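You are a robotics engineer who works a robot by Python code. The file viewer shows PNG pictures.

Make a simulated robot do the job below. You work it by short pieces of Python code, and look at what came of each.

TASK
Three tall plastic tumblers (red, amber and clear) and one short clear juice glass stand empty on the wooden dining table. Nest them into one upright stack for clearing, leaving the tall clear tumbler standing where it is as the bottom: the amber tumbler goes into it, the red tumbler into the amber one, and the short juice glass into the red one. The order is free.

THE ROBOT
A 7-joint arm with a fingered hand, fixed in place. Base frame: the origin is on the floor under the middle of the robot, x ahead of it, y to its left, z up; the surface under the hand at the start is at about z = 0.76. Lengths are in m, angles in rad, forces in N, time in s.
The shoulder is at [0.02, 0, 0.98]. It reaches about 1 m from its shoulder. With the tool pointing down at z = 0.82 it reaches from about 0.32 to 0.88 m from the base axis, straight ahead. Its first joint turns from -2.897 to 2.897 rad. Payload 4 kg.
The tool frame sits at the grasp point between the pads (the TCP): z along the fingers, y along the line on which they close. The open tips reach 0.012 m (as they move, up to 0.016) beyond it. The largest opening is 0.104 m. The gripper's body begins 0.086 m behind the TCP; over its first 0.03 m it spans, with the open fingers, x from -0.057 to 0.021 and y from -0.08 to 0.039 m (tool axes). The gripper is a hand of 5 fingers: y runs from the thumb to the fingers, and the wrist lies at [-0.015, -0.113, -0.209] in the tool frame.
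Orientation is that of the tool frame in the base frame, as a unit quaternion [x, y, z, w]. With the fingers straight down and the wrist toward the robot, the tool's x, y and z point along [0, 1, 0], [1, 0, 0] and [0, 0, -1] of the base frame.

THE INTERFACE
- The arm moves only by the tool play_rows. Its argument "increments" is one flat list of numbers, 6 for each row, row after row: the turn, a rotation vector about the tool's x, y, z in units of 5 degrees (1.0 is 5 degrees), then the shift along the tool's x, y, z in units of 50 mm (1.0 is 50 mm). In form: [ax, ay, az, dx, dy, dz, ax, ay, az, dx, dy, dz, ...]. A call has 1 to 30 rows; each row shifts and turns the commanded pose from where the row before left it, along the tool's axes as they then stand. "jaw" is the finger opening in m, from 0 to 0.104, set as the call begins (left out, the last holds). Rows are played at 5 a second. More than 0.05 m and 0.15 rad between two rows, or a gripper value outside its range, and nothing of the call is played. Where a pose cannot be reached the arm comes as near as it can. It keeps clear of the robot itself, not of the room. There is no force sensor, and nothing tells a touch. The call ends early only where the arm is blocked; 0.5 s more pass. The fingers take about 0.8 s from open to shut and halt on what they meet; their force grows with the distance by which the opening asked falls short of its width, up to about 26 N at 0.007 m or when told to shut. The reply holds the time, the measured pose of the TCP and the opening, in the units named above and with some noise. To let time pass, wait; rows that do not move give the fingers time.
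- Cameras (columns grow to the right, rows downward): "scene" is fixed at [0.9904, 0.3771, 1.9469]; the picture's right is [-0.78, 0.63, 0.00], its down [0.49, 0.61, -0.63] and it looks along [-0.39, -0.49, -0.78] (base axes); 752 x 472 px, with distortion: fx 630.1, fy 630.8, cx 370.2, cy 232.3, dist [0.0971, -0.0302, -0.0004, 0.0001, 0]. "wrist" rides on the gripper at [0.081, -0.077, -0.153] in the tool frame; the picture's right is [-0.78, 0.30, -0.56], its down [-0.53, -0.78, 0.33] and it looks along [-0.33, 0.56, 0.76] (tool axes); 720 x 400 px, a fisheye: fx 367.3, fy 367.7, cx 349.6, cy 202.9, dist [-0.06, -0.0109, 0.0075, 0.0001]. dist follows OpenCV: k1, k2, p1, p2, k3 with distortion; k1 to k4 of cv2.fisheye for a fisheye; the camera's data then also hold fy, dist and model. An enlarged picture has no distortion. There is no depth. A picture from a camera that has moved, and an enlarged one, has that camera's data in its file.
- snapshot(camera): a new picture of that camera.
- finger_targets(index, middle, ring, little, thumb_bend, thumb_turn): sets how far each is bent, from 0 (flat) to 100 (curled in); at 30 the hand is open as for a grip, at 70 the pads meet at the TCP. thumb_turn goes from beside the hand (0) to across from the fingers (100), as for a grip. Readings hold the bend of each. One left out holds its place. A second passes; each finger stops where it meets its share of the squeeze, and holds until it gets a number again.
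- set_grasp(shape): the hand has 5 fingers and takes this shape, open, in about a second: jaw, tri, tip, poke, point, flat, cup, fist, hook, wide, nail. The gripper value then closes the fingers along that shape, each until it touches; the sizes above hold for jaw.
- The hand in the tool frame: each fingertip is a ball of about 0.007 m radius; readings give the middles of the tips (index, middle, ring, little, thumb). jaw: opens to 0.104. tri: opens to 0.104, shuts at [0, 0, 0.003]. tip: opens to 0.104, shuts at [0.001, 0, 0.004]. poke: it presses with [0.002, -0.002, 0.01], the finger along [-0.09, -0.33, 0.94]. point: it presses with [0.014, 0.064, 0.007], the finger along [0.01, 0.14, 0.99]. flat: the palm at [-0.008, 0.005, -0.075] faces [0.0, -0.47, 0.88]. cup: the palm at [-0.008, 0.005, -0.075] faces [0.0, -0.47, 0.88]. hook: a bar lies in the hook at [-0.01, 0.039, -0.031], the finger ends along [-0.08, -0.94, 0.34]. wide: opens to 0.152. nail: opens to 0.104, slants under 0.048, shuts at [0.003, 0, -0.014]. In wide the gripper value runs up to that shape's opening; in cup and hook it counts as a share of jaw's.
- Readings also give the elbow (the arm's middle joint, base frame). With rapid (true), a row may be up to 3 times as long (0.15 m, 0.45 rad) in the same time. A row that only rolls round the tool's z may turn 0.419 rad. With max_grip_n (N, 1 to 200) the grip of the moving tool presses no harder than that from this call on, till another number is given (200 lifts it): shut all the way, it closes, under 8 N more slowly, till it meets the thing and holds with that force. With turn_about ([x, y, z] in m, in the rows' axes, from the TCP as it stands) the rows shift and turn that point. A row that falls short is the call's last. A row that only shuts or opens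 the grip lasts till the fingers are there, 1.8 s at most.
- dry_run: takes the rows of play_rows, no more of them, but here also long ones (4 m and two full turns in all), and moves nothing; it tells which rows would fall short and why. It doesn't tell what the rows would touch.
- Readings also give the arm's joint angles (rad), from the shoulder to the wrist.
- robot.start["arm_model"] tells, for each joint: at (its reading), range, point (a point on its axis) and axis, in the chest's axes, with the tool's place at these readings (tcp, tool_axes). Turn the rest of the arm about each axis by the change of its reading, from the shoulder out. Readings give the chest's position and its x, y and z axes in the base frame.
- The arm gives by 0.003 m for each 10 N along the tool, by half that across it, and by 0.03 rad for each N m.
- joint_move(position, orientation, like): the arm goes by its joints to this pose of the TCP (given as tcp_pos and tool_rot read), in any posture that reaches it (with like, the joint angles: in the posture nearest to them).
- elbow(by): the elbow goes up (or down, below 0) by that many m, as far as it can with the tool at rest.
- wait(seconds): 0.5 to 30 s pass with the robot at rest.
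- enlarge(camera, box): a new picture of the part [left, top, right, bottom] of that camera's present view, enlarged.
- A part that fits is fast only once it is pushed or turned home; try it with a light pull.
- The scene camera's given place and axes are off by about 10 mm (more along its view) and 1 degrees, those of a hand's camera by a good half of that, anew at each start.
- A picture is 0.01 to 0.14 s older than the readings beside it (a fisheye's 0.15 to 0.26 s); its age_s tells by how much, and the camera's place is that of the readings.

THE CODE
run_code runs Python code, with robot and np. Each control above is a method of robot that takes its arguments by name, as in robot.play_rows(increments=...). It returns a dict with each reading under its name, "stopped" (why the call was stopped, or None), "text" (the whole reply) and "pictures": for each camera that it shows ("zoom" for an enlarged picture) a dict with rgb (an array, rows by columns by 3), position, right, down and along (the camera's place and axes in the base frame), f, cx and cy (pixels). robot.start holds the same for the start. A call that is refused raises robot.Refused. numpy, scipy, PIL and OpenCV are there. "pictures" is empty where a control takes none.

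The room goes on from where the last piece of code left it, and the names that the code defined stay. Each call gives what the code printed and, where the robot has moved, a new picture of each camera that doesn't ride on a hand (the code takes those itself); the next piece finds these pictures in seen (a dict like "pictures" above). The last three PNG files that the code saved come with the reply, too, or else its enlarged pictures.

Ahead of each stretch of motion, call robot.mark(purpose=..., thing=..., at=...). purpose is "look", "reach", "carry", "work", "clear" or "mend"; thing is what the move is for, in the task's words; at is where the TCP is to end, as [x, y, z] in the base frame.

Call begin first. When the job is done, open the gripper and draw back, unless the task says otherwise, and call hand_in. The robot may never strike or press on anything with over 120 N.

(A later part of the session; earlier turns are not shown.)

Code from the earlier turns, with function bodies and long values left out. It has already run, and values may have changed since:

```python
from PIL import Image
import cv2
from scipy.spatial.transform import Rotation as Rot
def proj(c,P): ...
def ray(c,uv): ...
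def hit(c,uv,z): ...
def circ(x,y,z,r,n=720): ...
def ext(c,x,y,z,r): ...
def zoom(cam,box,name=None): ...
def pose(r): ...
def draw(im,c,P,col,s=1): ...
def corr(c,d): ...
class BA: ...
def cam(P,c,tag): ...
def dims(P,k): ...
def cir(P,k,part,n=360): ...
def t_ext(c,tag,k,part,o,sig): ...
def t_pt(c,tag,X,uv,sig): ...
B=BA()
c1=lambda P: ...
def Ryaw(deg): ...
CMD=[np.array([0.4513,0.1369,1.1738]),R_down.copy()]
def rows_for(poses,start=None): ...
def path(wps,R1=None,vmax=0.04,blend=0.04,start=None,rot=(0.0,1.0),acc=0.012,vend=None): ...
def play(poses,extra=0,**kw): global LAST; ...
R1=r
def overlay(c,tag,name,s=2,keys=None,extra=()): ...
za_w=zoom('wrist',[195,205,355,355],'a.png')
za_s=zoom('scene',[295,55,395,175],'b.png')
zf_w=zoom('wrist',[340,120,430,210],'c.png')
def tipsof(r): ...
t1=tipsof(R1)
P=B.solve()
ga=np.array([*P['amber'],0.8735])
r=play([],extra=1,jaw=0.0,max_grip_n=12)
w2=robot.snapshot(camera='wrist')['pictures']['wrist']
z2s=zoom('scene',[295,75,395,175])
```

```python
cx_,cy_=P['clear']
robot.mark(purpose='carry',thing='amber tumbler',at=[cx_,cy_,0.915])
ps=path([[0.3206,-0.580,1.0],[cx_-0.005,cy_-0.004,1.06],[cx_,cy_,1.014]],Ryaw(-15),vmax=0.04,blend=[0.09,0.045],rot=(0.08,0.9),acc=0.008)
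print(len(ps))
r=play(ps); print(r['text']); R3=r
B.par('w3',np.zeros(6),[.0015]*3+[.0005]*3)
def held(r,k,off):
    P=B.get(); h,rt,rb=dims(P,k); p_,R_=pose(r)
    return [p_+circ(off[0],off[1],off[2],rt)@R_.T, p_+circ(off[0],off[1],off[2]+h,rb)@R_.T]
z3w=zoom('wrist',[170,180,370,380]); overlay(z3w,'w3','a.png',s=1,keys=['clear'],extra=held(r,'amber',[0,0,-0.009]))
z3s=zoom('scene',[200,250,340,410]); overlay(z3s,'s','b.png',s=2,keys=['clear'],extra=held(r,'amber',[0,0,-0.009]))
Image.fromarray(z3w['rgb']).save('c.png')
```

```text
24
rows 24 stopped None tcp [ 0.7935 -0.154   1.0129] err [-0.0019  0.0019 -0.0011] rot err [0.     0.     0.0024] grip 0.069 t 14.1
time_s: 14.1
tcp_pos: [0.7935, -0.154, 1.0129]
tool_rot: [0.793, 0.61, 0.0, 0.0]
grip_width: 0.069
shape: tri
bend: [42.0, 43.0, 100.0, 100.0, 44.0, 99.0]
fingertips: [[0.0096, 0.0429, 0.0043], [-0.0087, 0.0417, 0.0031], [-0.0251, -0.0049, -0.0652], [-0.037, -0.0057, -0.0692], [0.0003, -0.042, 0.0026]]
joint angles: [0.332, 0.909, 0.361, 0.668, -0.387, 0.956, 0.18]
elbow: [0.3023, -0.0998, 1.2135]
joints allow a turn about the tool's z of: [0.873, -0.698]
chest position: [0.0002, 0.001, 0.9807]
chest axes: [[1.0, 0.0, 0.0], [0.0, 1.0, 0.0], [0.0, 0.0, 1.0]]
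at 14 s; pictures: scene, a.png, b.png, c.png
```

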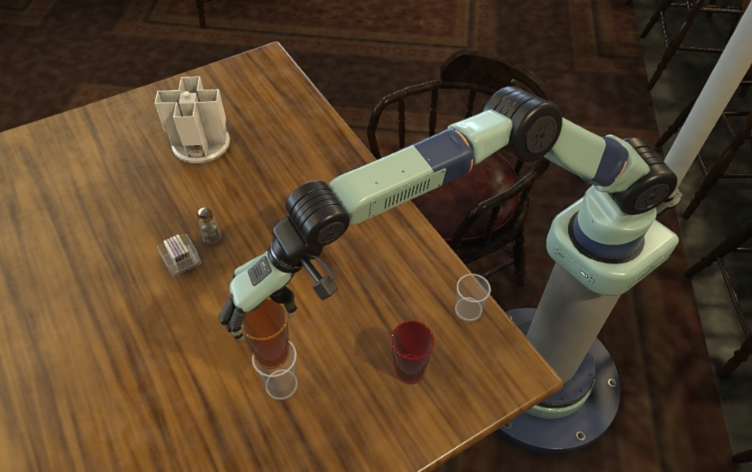

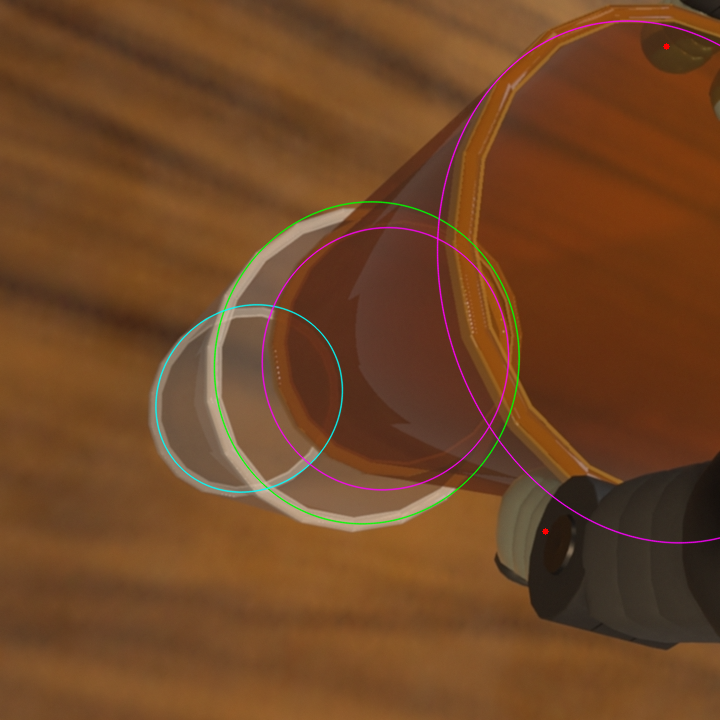

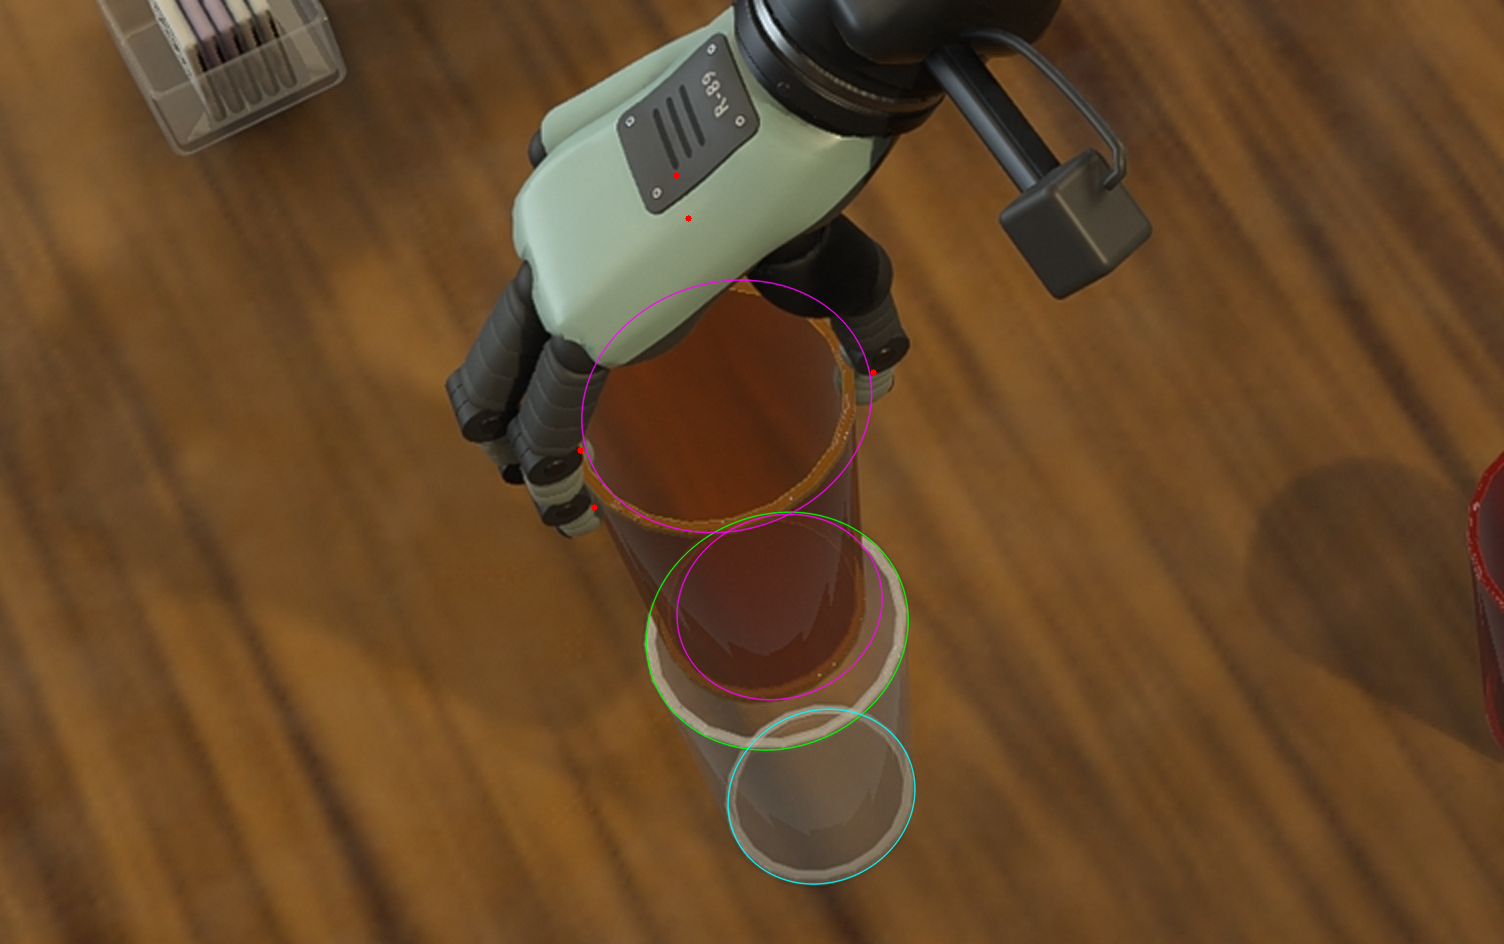

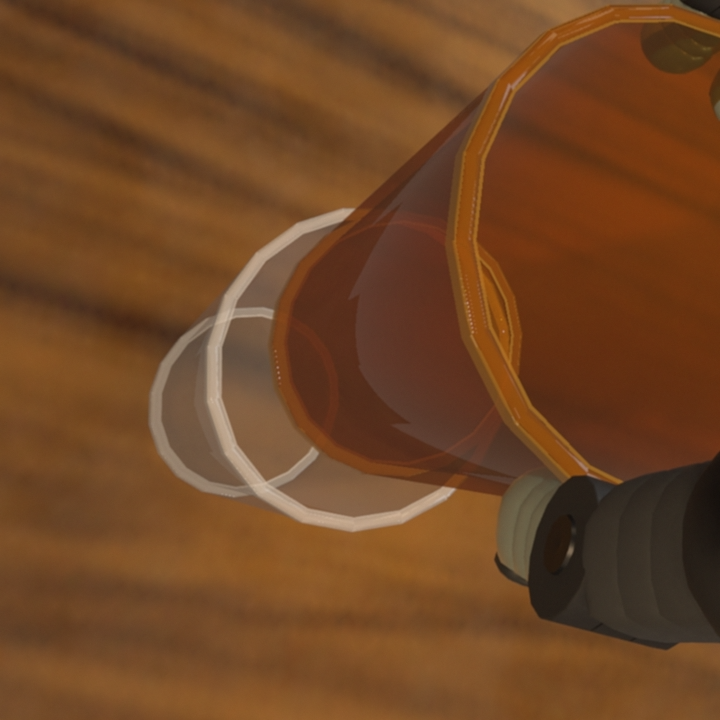

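```python
z3s2=zoom('scene',[225,295,320,385])
Image.fromarray(cv2.resize(z3s2['rgb'],None,fx=2,fy=2,interpolation=cv2.INTER_CUBIC)).save('a.png')
z3w2=zoom('wrist',[260,160,450,360],'b.png')
```

```text
at 14 s; pictures: a.png, b.png
```

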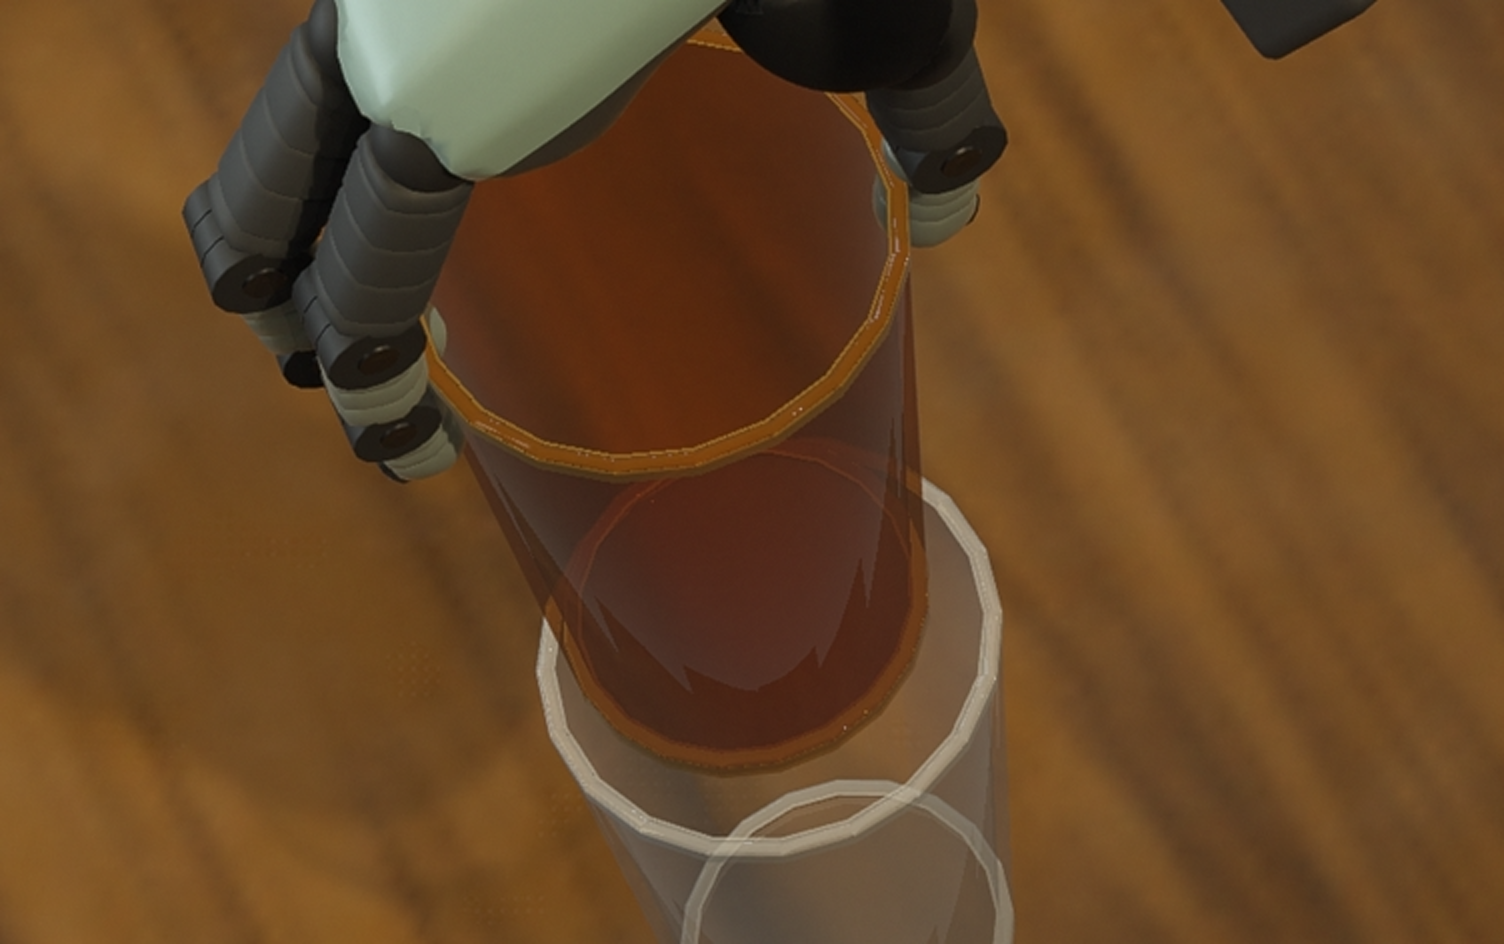

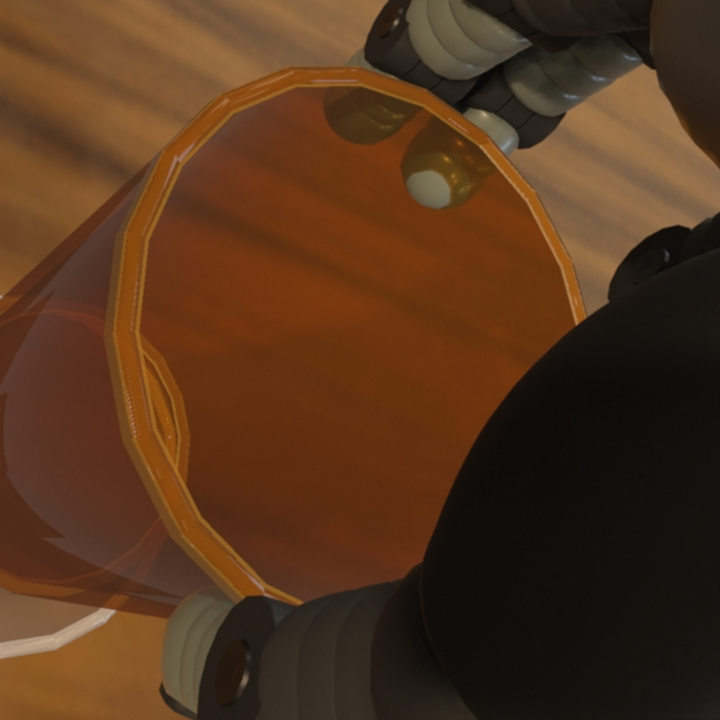

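```python
def t_on(c,tag,X,pts,sig):
    pts=np.array(pts,float)
    def f(P):
        q=proj(cam(P,c,tag),X(P)); a=q[:-1]; d=q[1:]-a; m=(a+q[1:])/2
        i=np.argmin(((pts[:,None]-m[None])**2).sum(2),1); n=np.stack([d[i,1],-d[i,0]],1); n/=np.linalg.norm(n,axis=1)[:,None]
        return ((pts-a[i])*n).sum(1)/sig
    return f
def hcir(P,name,k,part,dz=0):
    h,rt,rb=dims(P,k); v=P[name]; Rm=Rot.from_rotvec([v[3],v[4],0]).as_matrix()
    return v[:3]+(circ(0,0,dz,rt,240) if part=='rim' else circ(0,0,-h+dz,rb,240))@Rm.T
def hbase(P,name,k):
    v=P[name]; return v[:3]+Rot.from_rotvec([v[3],v[4],0]).apply([0,0,-dims(P,k)[0]])
B.par('hA',[0.7935,-0.154,1.022,0,0],[.02,.02,.01,.1,.1])
B.terms['w3_c_rim']=t_on(z3w,'w3',lambda P:cir(P,'clear','rim'),[(206,370),(352,531),(345,208),(219,305),(252,255),(298,221),(222,450),(256,498),(302,523),(405,522),(450,497)],2.5)
B.terms['w3_c_base']=t_ext(z3w,'w3','clear','base',[149,None,None,497],2)
B.terms['w3_a_rim']=t_on(z3w2,'w3',lambda P:hcir(P,'hA','amber','rim'),[(112,335),(122,235),(160,152),(220,95),(292,68),(365,68),(425,90),(485,133),(538,195),(570,257),(586,315),(130,440),(180,535)],3)
B.terms['w3_a_base']=t_on(z3w,'w3',lambda P:hcir(P,'hA','amber','base'),[(270,345),(282,400),(317,447),(365,474)],2.5)
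B.terms['w3_a_base2']=t_on(z3w,'w3',lambda P:hcir(P,'hA','amber','base',0.003),[(521,335),(513,290),(400,214)],3)
B.terms['s3_a_rim']=t_on(z3s2,'s',lambda P:hcir(P,'hA','amber','rim'),np.array([(910,250),(892,320),(845,390),(772,440),(692,469),(610,475),(530,461),(468,424),(428,372),(705,29),(870,108)])/2,1.5)
B.terms['s3_a_base']=t_on(z3s2,'s',lambda P:hcir(P,'hA','amber','base'),np.array([(928,600),(914,660),(880,712),(830,752),(770,772),(715,774),(660,760),(610,722)])/2,1.5)
P=B.solve()
print('rim c',P['hA'][:3],'base c',hbase(P,'hA','amber'),'clear',P['clear'],P['z']+P['td'][0])
overlay(z3s2,'s','a.png',s=2,keys=['clear'],extra=[hcir(P,'hA','amber','rim'),hcir(P,'hA','amber','base')])
```

```text
s [-0.0247 -0.0078 -0.0106  0.0014 -0.0059  0.0164] +- [0.0018 0.0014 0.0016 0.0019 0.0022 0.0022]
w [-0.0164 -0.007  -0.0085  0.0022  0.0011  0.0121] +- [0.0023 0.0021 0.0027 0.0007 0.0007 0.0013]
w0 [-0.0003 -0.0006  0.0001  0.0001  0.      0.0001] +- [0.0013 0.0013 0.0014 0.0005 0.0004 0.0005]
z [0.7607] +- [0.0018]
td [0.1228 0.0403 0.031 ] +- [0.0008 0.0001 0.0002]
jd [0.087  0.0345 0.0289] +- [0.0012 0.0003 0.0004]
red [ 0.5735 -0.0255] +- [0.0008 0.0008]
clear [ 0.7942 -0.1552] +- [0.001  0.0011]
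juice [ 0.3854 -0.0526] +- [0.001  0.0009]
amber [ 0.3211 -0.5795] +- [0.0007 0.0012]
c1 [0.3544 0.1757] +- [0.0013 0.0012]
w1 [-0.0007 -0.0004 -0.0001 -0.      0.0002 -0.0005] +- [0.0015 0.0014 0.0015 0.0004 0.0005 0.0006]
w2 [-0. -0.  0.  0. -0.  0.] +- [0.0015 0.0015 0.0015 0.0005 0.0005 0.0005]
w3 [ 0.0005  0.0008 -0.0003 -0.0001 -0.0002  0.0005] +- [0.0014 0.0014 0.0015 0.0005 0.0005 0.0005]
hA [ 0.7965 -0.1546  1.0245 -0.0021 -0.0049] +- [0.0009 0.0011 0.0012 0.0031 0.003 ]
{'s_rim_red': 0.55, 's_base_red': 0.3, 's_rim_clear': 0.72, 's_base_clear': 0.71, 's_rim_juice': 0.49, 's_base_juice': 0.5, 's_rim_amber': 0.88, 's_base_amber': 0.25, 'w0_red_rim': 0.59, 'w0_red_base': 0.4, 'w0_clear_base': 0.43, 'w0_clear_rim': 0.84, 'w0_j_base': 0.13, 'w0_j_rim': 0.58, 'c1s': 0.41, 'c1w': 0.3, 'tips_s': 0.3, 'tips_w': 0.44, 'thumb_w': 0.88, 'w1_a_rim': 0.99, 'w1_a_base': 0.58, 'tips_s1': 0.42, 'tips_w1': 0.51, 's_a_rim1': 0.92, 'w3_c_rim': 0.7, 'w3_c_base': 0.14, 'w3_a_rim': 0.36, 'w3_a_base': 0.55, 'w3_a_base2': 0.58, 's3_a_rim': 0.59, 's3_a_base': 0.78}
rim c [ 0.7964586  -0.15455821  1.02453792] base c [ 0.79705749 -0.15481655  0.90176195] clear [ 0.79417789 -0.15522063] [0.883451]
at 14 s; pictures: a.png
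```

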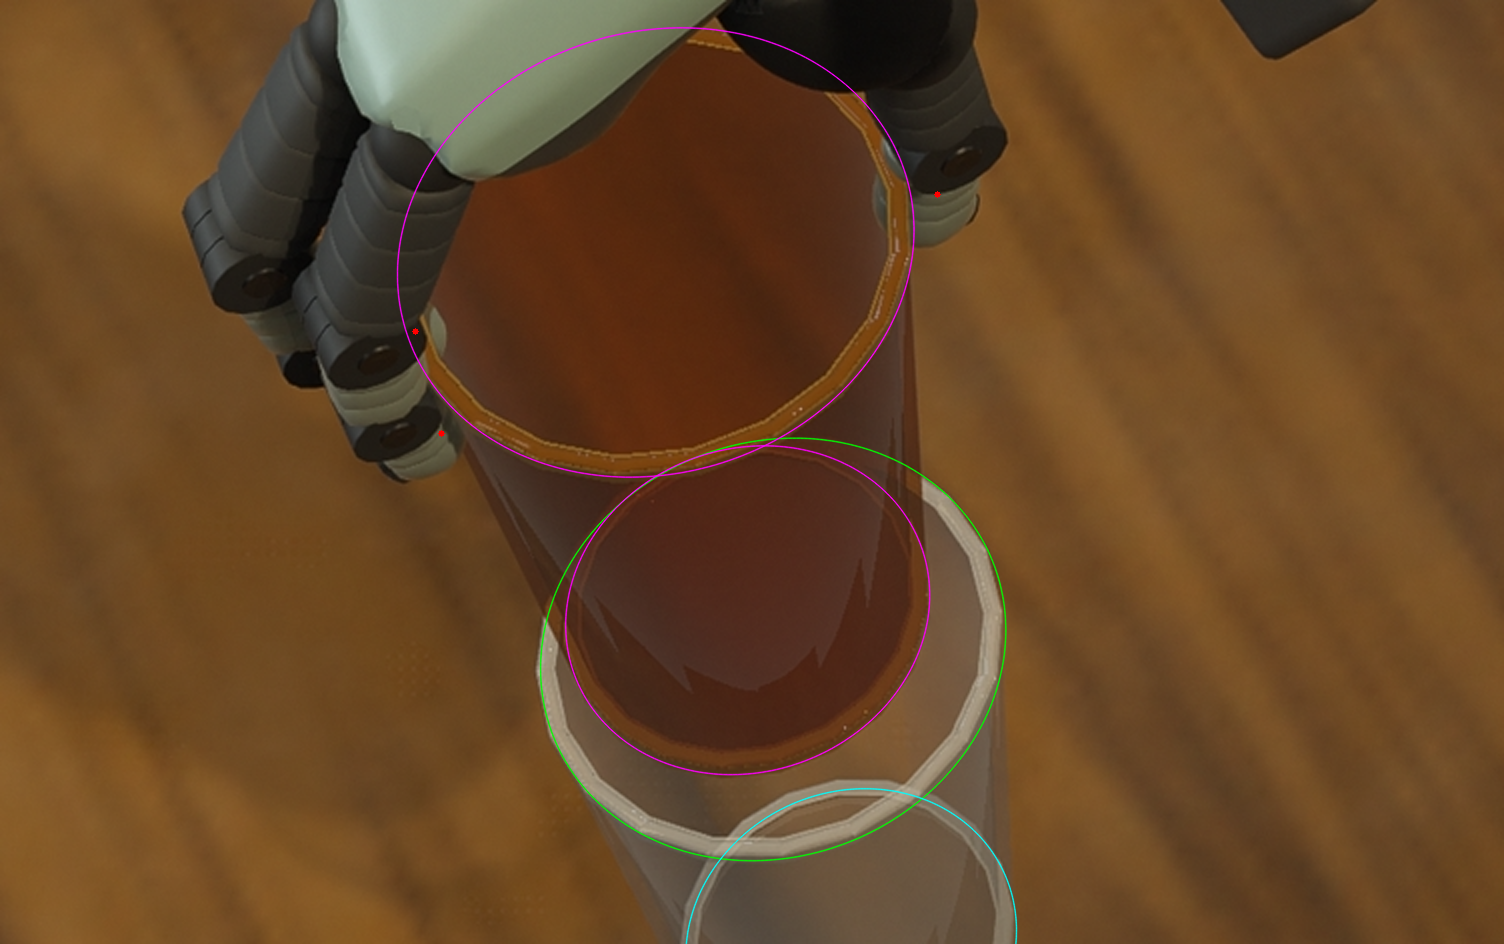

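```python
c0=CMD[0].copy()
tgt=c0+[-0.0026,-0.0005,-0.100]
r=play(path([c0+[-0.0026,-0.0005,-0.018],tgt],vmax=0.016,acc=0.004,blend=0.008)); print(r['text']); R4=r
B.par('w4',np.zeros(6),[.0015]*3+[.0005]*3)
z4s=zoom('scene',[225,305,320,405])
Image.fromarray(cv2.resize(z4s['rgb'],None,fx=2,fy=2,interpolation=cv2.INTER_CUBIC)).save('a.png')
z4w=zoom('wrist',[190,160,420,380],'b.png')
```

```text
rows 9 stopped None tcp [ 0.7924 -0.1549  0.9197] err [-0.0004  0.0015  0.0057] rot err [ 0.0017 -0.0088  0.0036] grip 0.0661 t 16.2
time_s: 16.2
tcp_pos: [0.7924, -0.1549, 0.9197]
tool_rot: [0.792, 0.61, 0.004, 0.002]
grip_width: 0.0661
shape: tri
bend: [43.0, 44.0, 100.0, 100.0, 46.0, 99.0]
fingertips: [[0.009, 0.0417, 0.0042], [-0.0084, 0.0409, 0.0038], [-0.0251, -0.0049, -0.0652], [-0.037, -0.0057, -0.0692], [0.001, -0.041, 0.0026]]
joint angles: [0.347, 0.935, 0.318, 0.871, -0.4, 0.723, 0.232]
elbow: [0.3083, -0.1049, 1.2047]
joints allow a turn about the tool's z of: [1.222, -1.047]
chest position: [-0.0001, 0.0011, 0.9807]
chest axes: [[1.0, 0.0, 0.0003], [0.0, 1.0, -0.0001], [-0.0003, 0.0001, 1.0]]
at 16 s; pictures: scene, a.png, b.png
```

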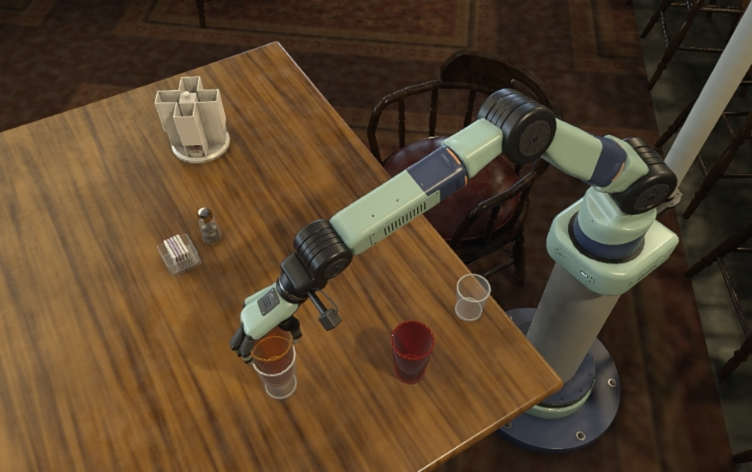

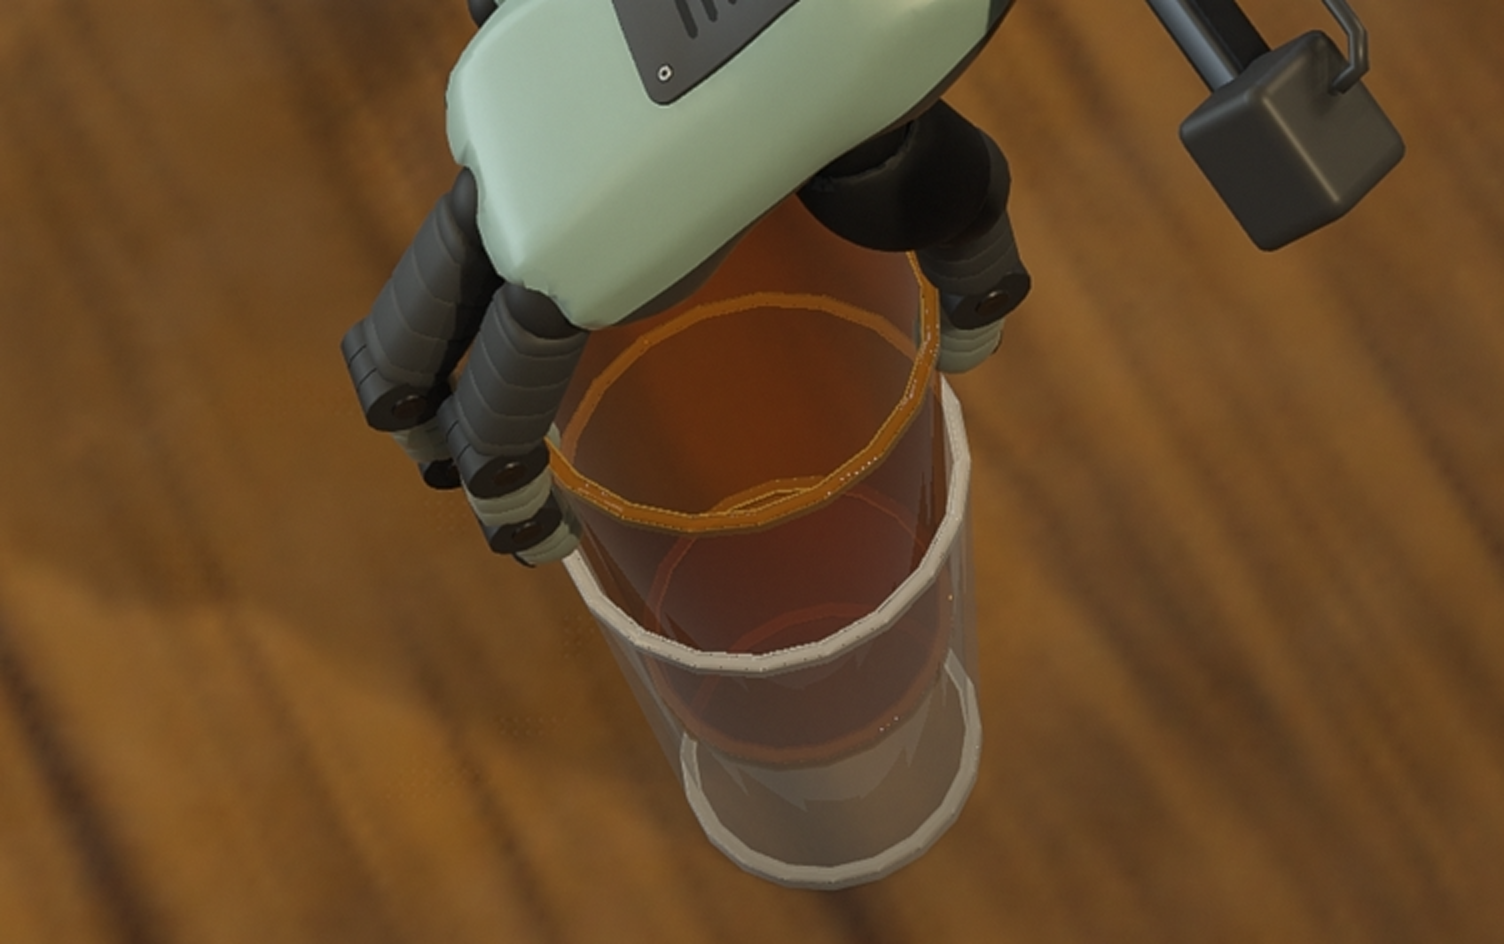

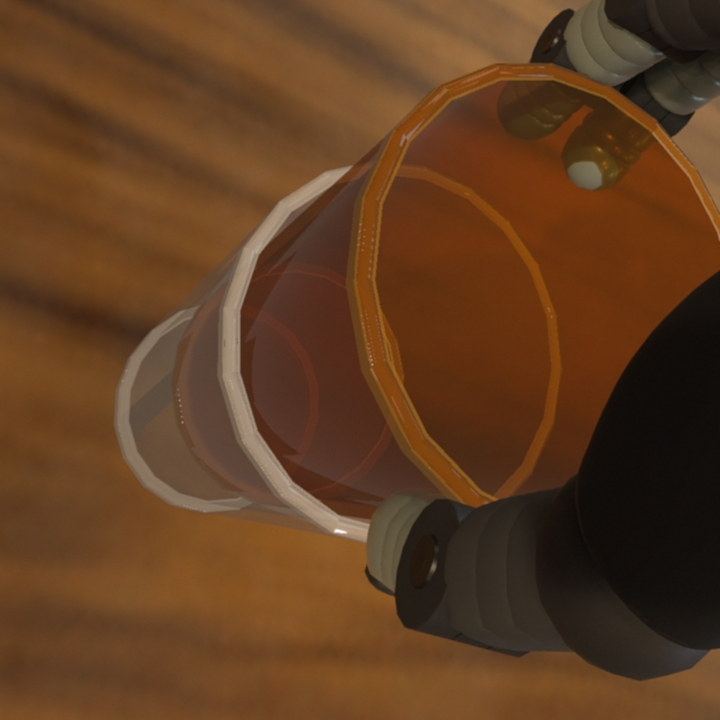

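```python
B.par('sA',[0.794,-0.155,0.935,0,0],[.02,.02,.02,.1,.1]); B.par('sC',[0.794,-0.155,0.883,0,0],[.02,.02,.002,.01,.01])
B.terms['w4_a_rim']=t_on(z4w,'w4',lambda P:hcir(P,'sA','amber','rim'),[(353,285),(358,205),(392,133),(440,86),(497,64),(552,63),(612,88),(660,125),(702,182),(366,372),(405,445),(450,492)],3)
B.terms['w4_a_base']=t_on(z4w,'w4',lambda P:hcir(P,'sA','amber','base'),[(174,385),(181,430),(205,468)],3)
B.terms['w4_c_rim']=t_on(z4w,'w4',lambda P:hcir(P,'sC','amber','rim'),[(220,370),(222,305),(243,248),(280,201),(330,170),(238,440),(277,495),(332,533),(561,370),(556,315),(540,262),(508,218),(550,425)],3)
B.terms['w4_c_base']=t_on(z4w,'w4',lambda P:hcir(P,'sC','amber','base'),[(113,420),(122,455),(142,485),(170,505),(205,513),(118,385)],2.5)
B.terms['s4_a_rim']=t_on(z4s,'s',lambda P:hcir(P,'sA','amber','rim'),np.array([(940,300),(939,345),(922,400),(886,455),(830,500),(762,524),(692,532),(620,517),(560,482),(918,255)])/2,1.5)
B.terms['s4_c_rim']=t_on(z4s,'s',lambda P:hcir(P,'sC','amber','rim'),np.array([(971,460),(960,405),(963,520),(935,575),(890,627),(830,660),(762,675),(695,670),(635,643),(588,605),(770,292)])/2,1.5)
B.terms['s4_c_base']=t_on(z4s,'s',lambda P:hcir(P,'sC','amber','base'),np.array([(983,740),(975,790),(950,830),(910,866),(865,885),(820,890),(775,882),(730,860),(700,825),(682,775)])/2,1.5)
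P=B.solve(show=False)
for n in ('sA','sC','z','td','red','juice','clear'): print(n,P[n].round(4))
print({n:round(float(np.sqrt(np.mean(np.ravel(t(P))**2))),2) for n,t in B.terms.items() if '4' in n})
```

```text
sA [ 0.7948 -0.1579  0.9392  0.0067 -0.0157]
sC [ 0.7947 -0.1567  0.8822  0.0017 -0.0013]
z [0.7601]
td [0.1231 0.0403 0.0311]
red [ 0.5734 -0.0249]
juice [ 0.385  -0.0521]
clear [ 0.7943 -0.1544]
{'w4_a_rim': 0.6, 'w4_a_base': 0.42, 'w4_c_rim': 0.51, 'w4_c_base': 0.23, 's4_a_rim': 0.88, 's4_c_rim': 0.54, 's4_c_base': 0.47}
at 16 s; pictures: none, as the robot has not moved
```

```python
robot.mark(purpose='clear',thing='amber tumbler',at=[0.794,-0.156,0.99])
r=play([(CMD[0]+[0.0005,-0.0005,0.003],CMD[1]),(CMD[0]+[0.001,-0.001,0.007],CMD[1])],jaw=0.104); R5=r
print(r['fingertips'])
B.par('w5',np.zeros(6),[.0015]*3+[.0005]*3)
z5s=zoom('scene',[225,305,320,405])
Image.fromarray(cv2.resize(z5s['rgb'],None,fx=2,fy=2,interpolation=cv2.INTER_CUBIC)).save('a.png')
z5w=zoom('wrist',[190,160,420,380],'b.png')
```

```text
rows 2 stopped None tcp [ 0.7929 -0.1571  0.9195] err [-0.0009  0.0003 -0.0015] rot err [0.0016 0.0012 0.0036] grip 0.0966 t 17.2
[[0.0091, 0.0593, 0.0027], [-0.0092, 0.0594, 0.0036], [-0.025, -0.0074, -0.0609], [-0.0369, -0.0074, -0.0668], [0.0001, -0.0601, 0.0012]]
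at 17 s; pictures: scene, a.png, b.png
```

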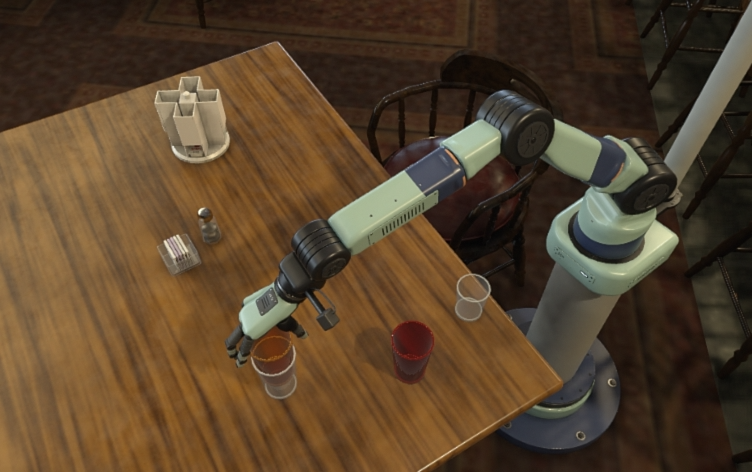

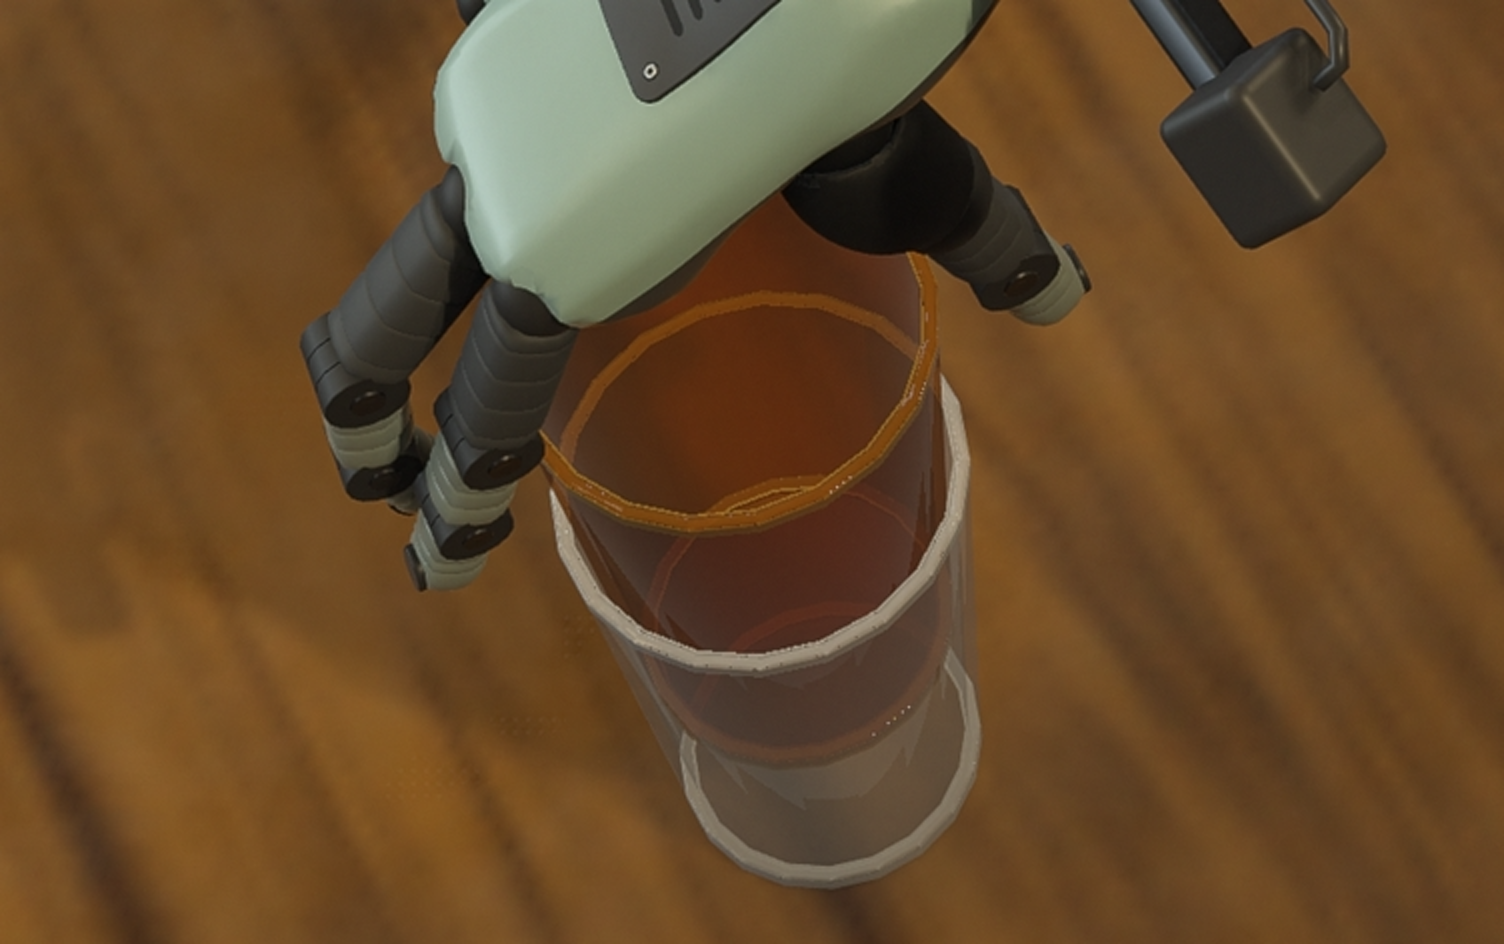

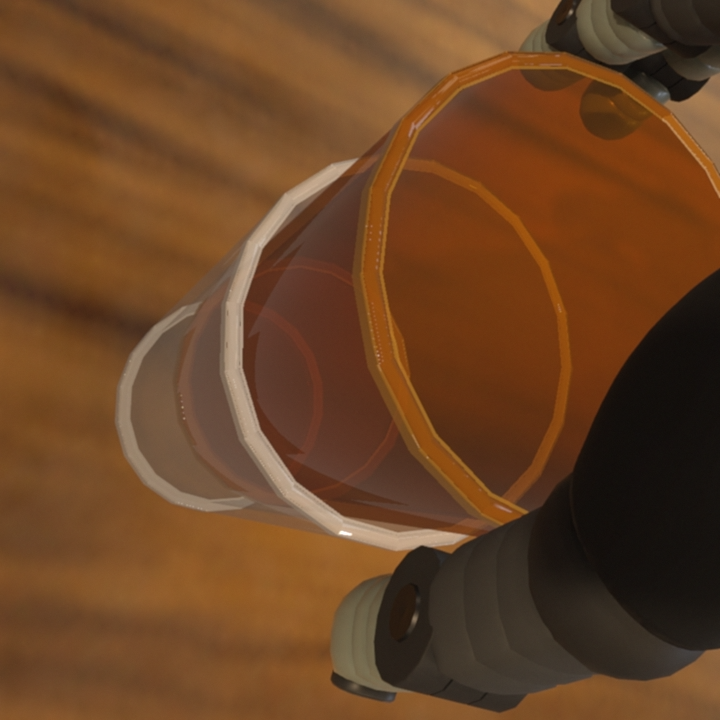

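```python
jx,jy=P['juice']; zj=P['z'][0]+P['jd'][0]; print(jx,jy,zj,P['jd'])
c0=CMD[0].copy()
robot.mark(purpose='reach',thing='short juice glass',at=[jx,jy,zj-0.004])
ps=path([[c0[0],c0[1],1.02],[jx,jy,0.96],[jx,jy,zj-0.0035]],vmax=0.04,blend=[0.05,0.07],acc=0.007)
d=robot.dry_run(increments=rows_for(ps))['text']; print(len(ps),d)
assert 'every row is in reach' in d
r=play(ps); print(r['text']); R6=r
B.par('w6',np.zeros(6),[.0015]*3+[.0005]*3)
z6w=zoom('wrist',[210,160,440,380],'b.png'); overlay(z6w,'w6','a.png',s=1,keys=['juice'])
z6s=zoom('scene',[425,250,520,335]); overlay(z6s,'s','c.png',s=1,keys=['juice'])
```

```text
0.3850115577933345 -0.05208593977242549 0.8473803748864607 [0.08726536 0.03451781 0.02888699]
20 every row is in reach
fingertips at the last pose, as now bent (base frame): [[0.444, -0.059, 0.84], [0.44, -0.076, 0.839], [0.372, -0.075, 0.903], [0.368, -0.086, 0.909], [0.327, -0.037, 0.842]]
rows 20 stopped None tcp [ 0.3836 -0.0513  0.8425] err [-0.0014  0.0008 -0.0014] rot err [0.0016 0.0012 0.0036] grip 0.1033 t 22.2
time_s: 22.2
tcp_pos: [0.3836, -0.0513, 0.8425]
tool_rot: [0.792, 0.61, 0.0, -0.001]
grip_width: 0.1033
shape: tri
bend: [30.0, 30.0, 95.0, 96.0, 29.0, 97.0]
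fingertips: [[0.0091, 0.0581, 0.0025], [-0.0092, 0.0594, 0.0036], [-0.0257, -0.0067, -0.0561], [-0.0373, -0.0078, -0.0612], [0.0001, -0.0601, 0.0012]]
joint angles: [0.703, 0.091, 0.571, 2.435, -1.696, 0.112, 1.768]
elbow: [0.0468, -0.0223, 1.3586]
joints allow a turn about the tool's z of: [3.84, 0.0]
chest position: [0.0002, 0.001, 0.9807]
chest axes: [[1.0, 0.0, 0.0], [0.0, 1.0, 0.0], [0.0, 0.0, 1.0]]
at 22 s; pictures: scene, b.png, a.png, c.png
```

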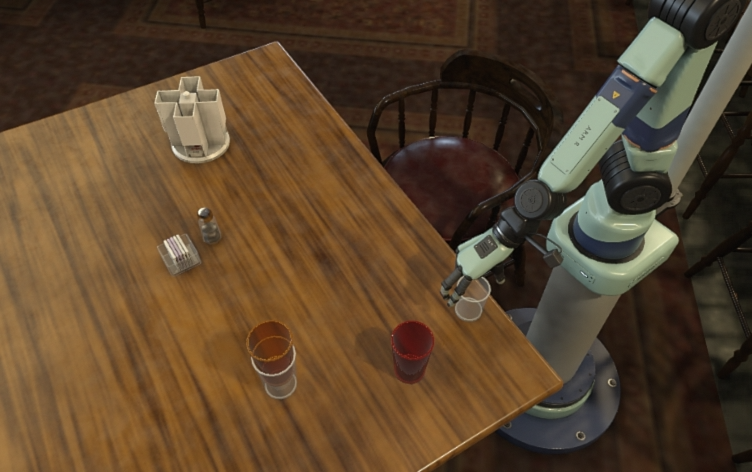

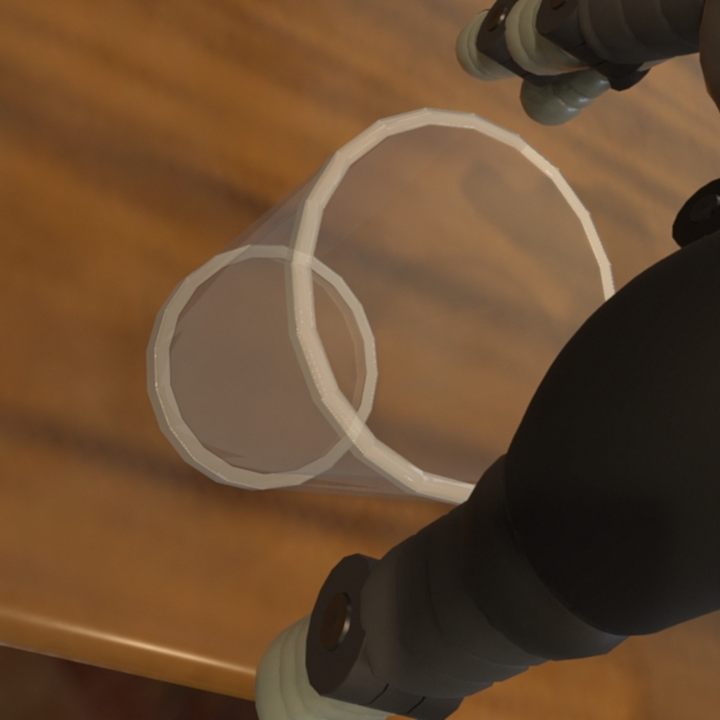

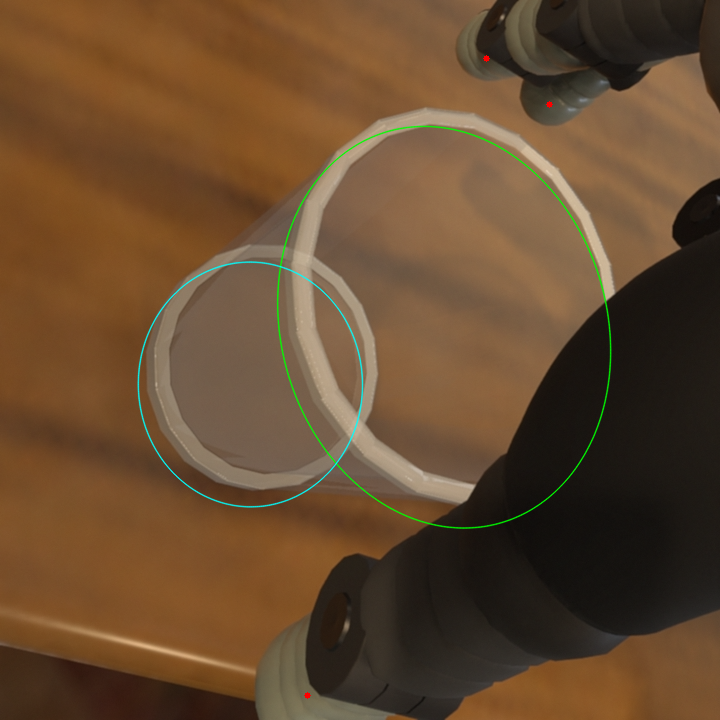

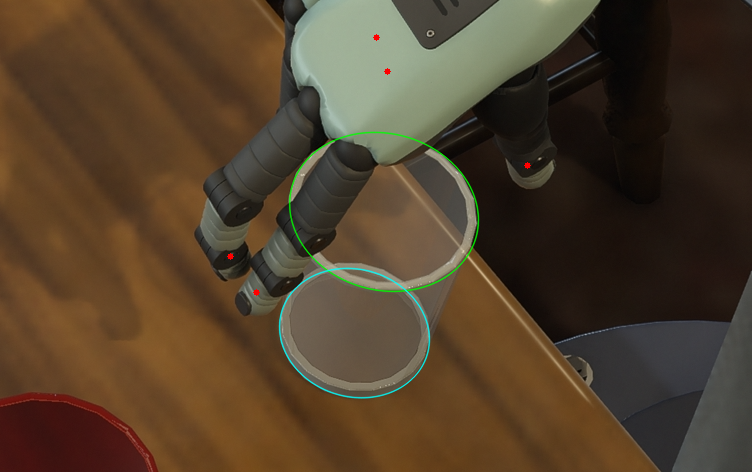

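```python
B.par('w6',np.zeros(6),[.003]*3+[.002]*3)
B.terms['w6_j_rim']=t_on(z6w,'w6',lambda P:cir(P,'juice','rim'),[(291,335),(290,268),(304,203),(336,154),(380,120),(427,107),(475,114),(520,137),(560,173),(591,215),(611,270),(315,400),(355,452),(412,490),(465,503)],3)
B.terms['w6_j_base']=t_on(z6w,'w6',lambda P:cir(P,'juice','base'),[(147,352),(148,395),(160,430),(185,462),(217,482),(252,490),(157,315)],2.5)
P=B.solve(show=False)
for n in ('w','w6','z','td','jd','red','juice','clear'): print(n,P[n].round(4))
print({n:round(float(np.sqrt(np.mean(np.ravel(t(P))**2))),2) for n,t in B.terms.items()})
def local(P,c,tag,X):
    # point X as the hand's own readings would place it (undo the per-pose correction)
    a=cam(P,c,tag); b=corr(c,P['w'])
    Ra=np.stack([a['right'],a['down'],a['along']],1); Rb=np.stack([b['right'],b['down'],b['along']],1)
    return b['position']+Rb@Ra.T@(X-a['position'])
X=local(P,z6w,'w6',np.r_[P['juice'],P['z'][0]+P['jd'][0]]); print(X, X-R6['tcp_pos'], pose(R6)[1].T@(X-R6['tcp_pos']))
```

```text
w [-0.016  -0.009  -0.0091  0.0027  0.0013  0.0116]
w6 [-0.0014 -0.0009 -0.0001 -0.0011  0.0021 -0.0005]
z [0.7607]
td [0.1228 0.0402 0.0311]
jd [0.0878 0.0344 0.0287]
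red [ 0.5733 -0.0249]
juice [ 0.3855 -0.0518]
clear [ 0.7942 -0.1543]
{'s_rim_red': 0.46, 's_base_red': 0.35, 's_rim_clear': 0.79, 's_base_clear': 0.69, 's_rim_juice': 0.48, 's_base_juice': 0.66, 's_rim_amber': 0.9, 's_base_amber': 0.19, 'w0_red_rim': 0.56, 'w0_red_base': 0.43, 'w0_clear_base': 0.41, 'w0_clear_rim': 0.86, 'w0_j_base': 0.2, 'w0_j_rim': 0.56, 'c1s': 0.44, 'c1w': 0.34, 'tips_s': 0.3, 'tips_w': 0.4, 'thumb_w': 0.99, 'w1_a_rim': 0.86, 'w1_a_base': 0.48, 'tips_s1': 0.41, 'tips_w1': 0.51, 's_a_rim1': 0.97, 'w3_c_rim': 0.71, 'w3_c_base': 0.15, 'w3_a_rim': 0.45, 'w3_a_base': 0.53, 'w3_a_base2': 0.54, 's3_a_rim': 0.65, 's3_a_base': 0.8, 'w4_a_rim': 0.6, 'w4_a_base': 0.42, 'w4_c_rim': 0.5, 'w4_c_base': 0.22, 's4_a_rim': 0.88, 's4_c_rim': 0.55, 's4_c_base': 0.47, 'w6_j_rim': 0.66, 'w6_j_base': 0.2}
[ 0.38791174 -0.05231439  0.84950486] [ 0.00431174 -0.00101439  0.00700486] [ 0.00012869  0.00441671 -0.00701172]
at 22 s; pictures: none, as the robot has not moved
```

```python
r=play([(CMD[0]+CMD[1]@np.array([0,0.0035,-0.002]),CMD[1])],jaw=0.084)
r=play([],extra=1,jaw=0.0,max_grip_n=12); print(r['text']); R7=r
B.par('w7',np.zeros(6),[.003]*3+[.002]*3)
z7w=zoom('wrist',[210,160,440,380],'b.png')
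z7s=zoom('scene',[425,250,520,335]); overlay(z7s,'s','c.png',s=1,keys=['juice'])
```

```text
rows 1 stopped None tcp [ 0.3869 -0.052   0.8452] err [-0.0015  0.001  -0.0007] rot err [0.0016 0.0012 0.0036] grip 0.089 t 22.9
rows 1 stopped None tcp [ 0.3867 -0.052   0.8453] err [-0.0017  0.001  -0.0006] rot err [0.0016 0.0012 0.0036] grip 0.0593 t 24.5
time_s: 24.5
tcp_pos: [0.3867, -0.052, 0.8453]
tool_rot: [0.792, 0.61, 0.0, -0.001]
grip_width: 0.0593
shape: tri
bend: [47.0, 47.0, 97.0, 98.0, 47.0, 100.0]
fingertips: [[0.0077, 0.036, 0.0039], [-0.0088, 0.0371, 0.0044], [-0.0245, -0.0069, -0.0576], [-0.0359, -0.0083, -0.0639], [0.0004, -0.0371, 0.0023]]
joint angles: [0.7, 0.091, 0.564, 2.424, -1.62, 0.11, 1.689]
elbow: [0.0461, -0.0244, 1.355]
joints allow a turn about the tool's z of: [3.84, -5.934]
chest position: [0.0002, 0.001, 0.9807]
chest axes: [[1.0, 0.0, 0.0], [0.0, 1.0, 0.0], [0.0, 0.0, 1.0]]
at 24 s; pictures: scene, b.png, c.png
```

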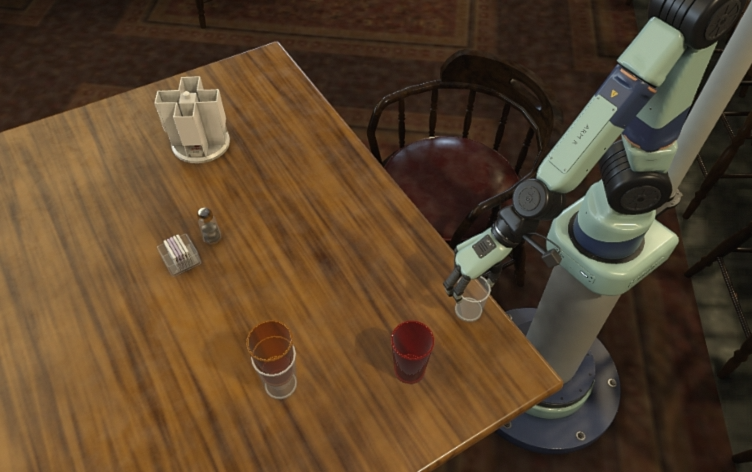

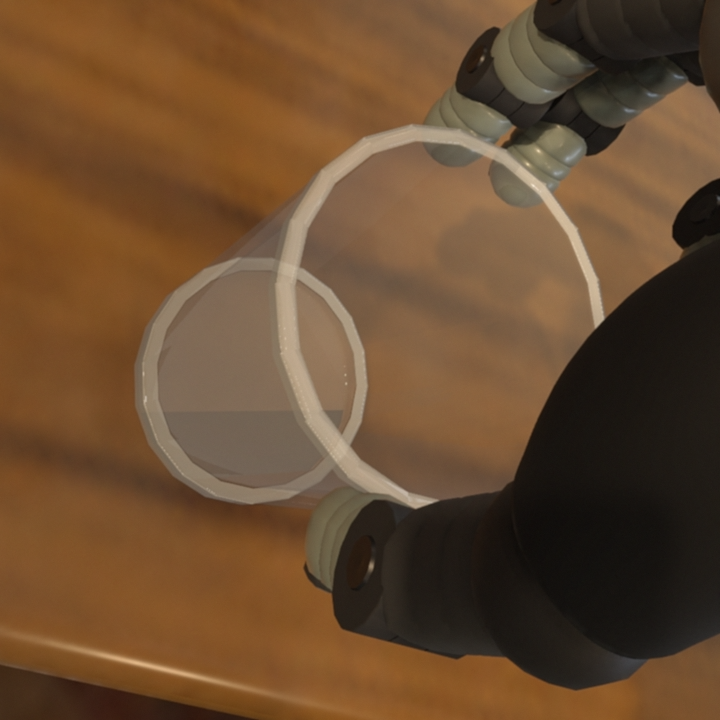

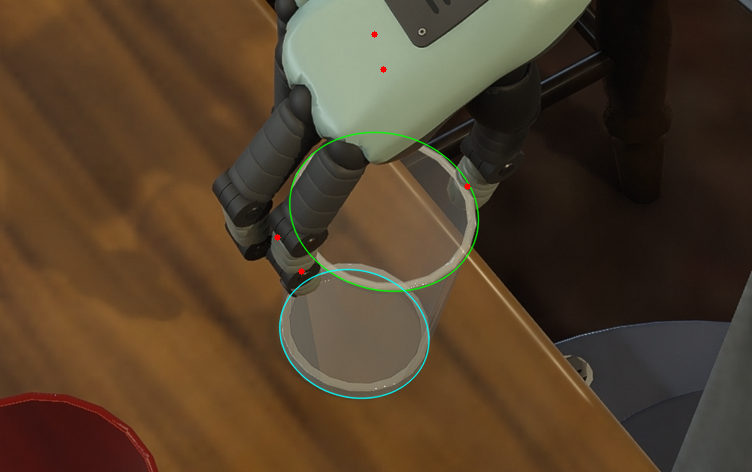

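```python
rx,ry=P['red']; c0=CMD[0].copy()
robot.mark(purpose='carry',thing='short juice glass',at=[rx,ry,0.897])
ps=path([[c0[0],c0[1],1.005],[rx,ry,1.015],[rx,ry,0.982]],vmax=0.03,blend=[0.08,0.03],acc=0.006)
d=robot.dry_run(increments=rows_for(ps))['text']; print(len(ps),d)
assert 'every row is in reach' in d
r=play(ps); print(r['text']); R8=r
B.par('w8',np.zeros(6),[.003]*3+[.002]*3)
z8w=zoom('wrist',[200,160,430,380],'b.png')
z8s=zoom('scene',[365,285,465,390]); Image.fromarray(cv2.resize(z8s['rgb'],None,fx=2,fy=2,interpolation=cv2.INTER_CUBIC)).save('a.png')
```

```text
16 every row is in reach
fingertips at the last pose, as now bent (base frame): [[0.611, -0.027, 0.977], [0.607, -0.043, 0.977], [0.56, -0.048, 1.039], [0.556, -0.058, 1.045], [0.538, -0.016, 0.978]]
rows 16 stopped None tcp [ 0.5735 -0.0254  0.9798] err [ 0.0002 -0.0005 -0.0022] rot err [-0.0016 -0.0012 -0.002 ] grip 0.0583 t 28.4
time_s: 28.4
tcp_pos: [0.5735, -0.0254, 0.9798]
tool_rot: [0.794, 0.608, 0.0, 0.001]
grip_width: 0.0583
shape: tri
bend: [47.0, 47.0, 100.0, 100.0, 48.0, 100.0]
fingertips: [[0.0098, 0.036, 0.0041], [-0.008, 0.0374, 0.0043], [-0.0258, -0.0054, -0.0649], [-0.0373, -0.0052, -0.0699], [0.0004, -0.0371, 0.0023]]
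joint angles: [0.524, 0.295, 0.602, 1.751, -0.616, 0.586, 0.691]
elbow: [0.1164, -0.0568, 1.3436]
joints allow a turn about the tool's z of: [2.269, -2.793]
chest position: [0.0002, 0.001, 0.9807]
chest axes: [[1.0, 0.0, 0.0], [0.0, 1.0, 0.0], [0.0, 0.0, 1.0]]
at 28 s; pictures: scene, b.png, a.png
```

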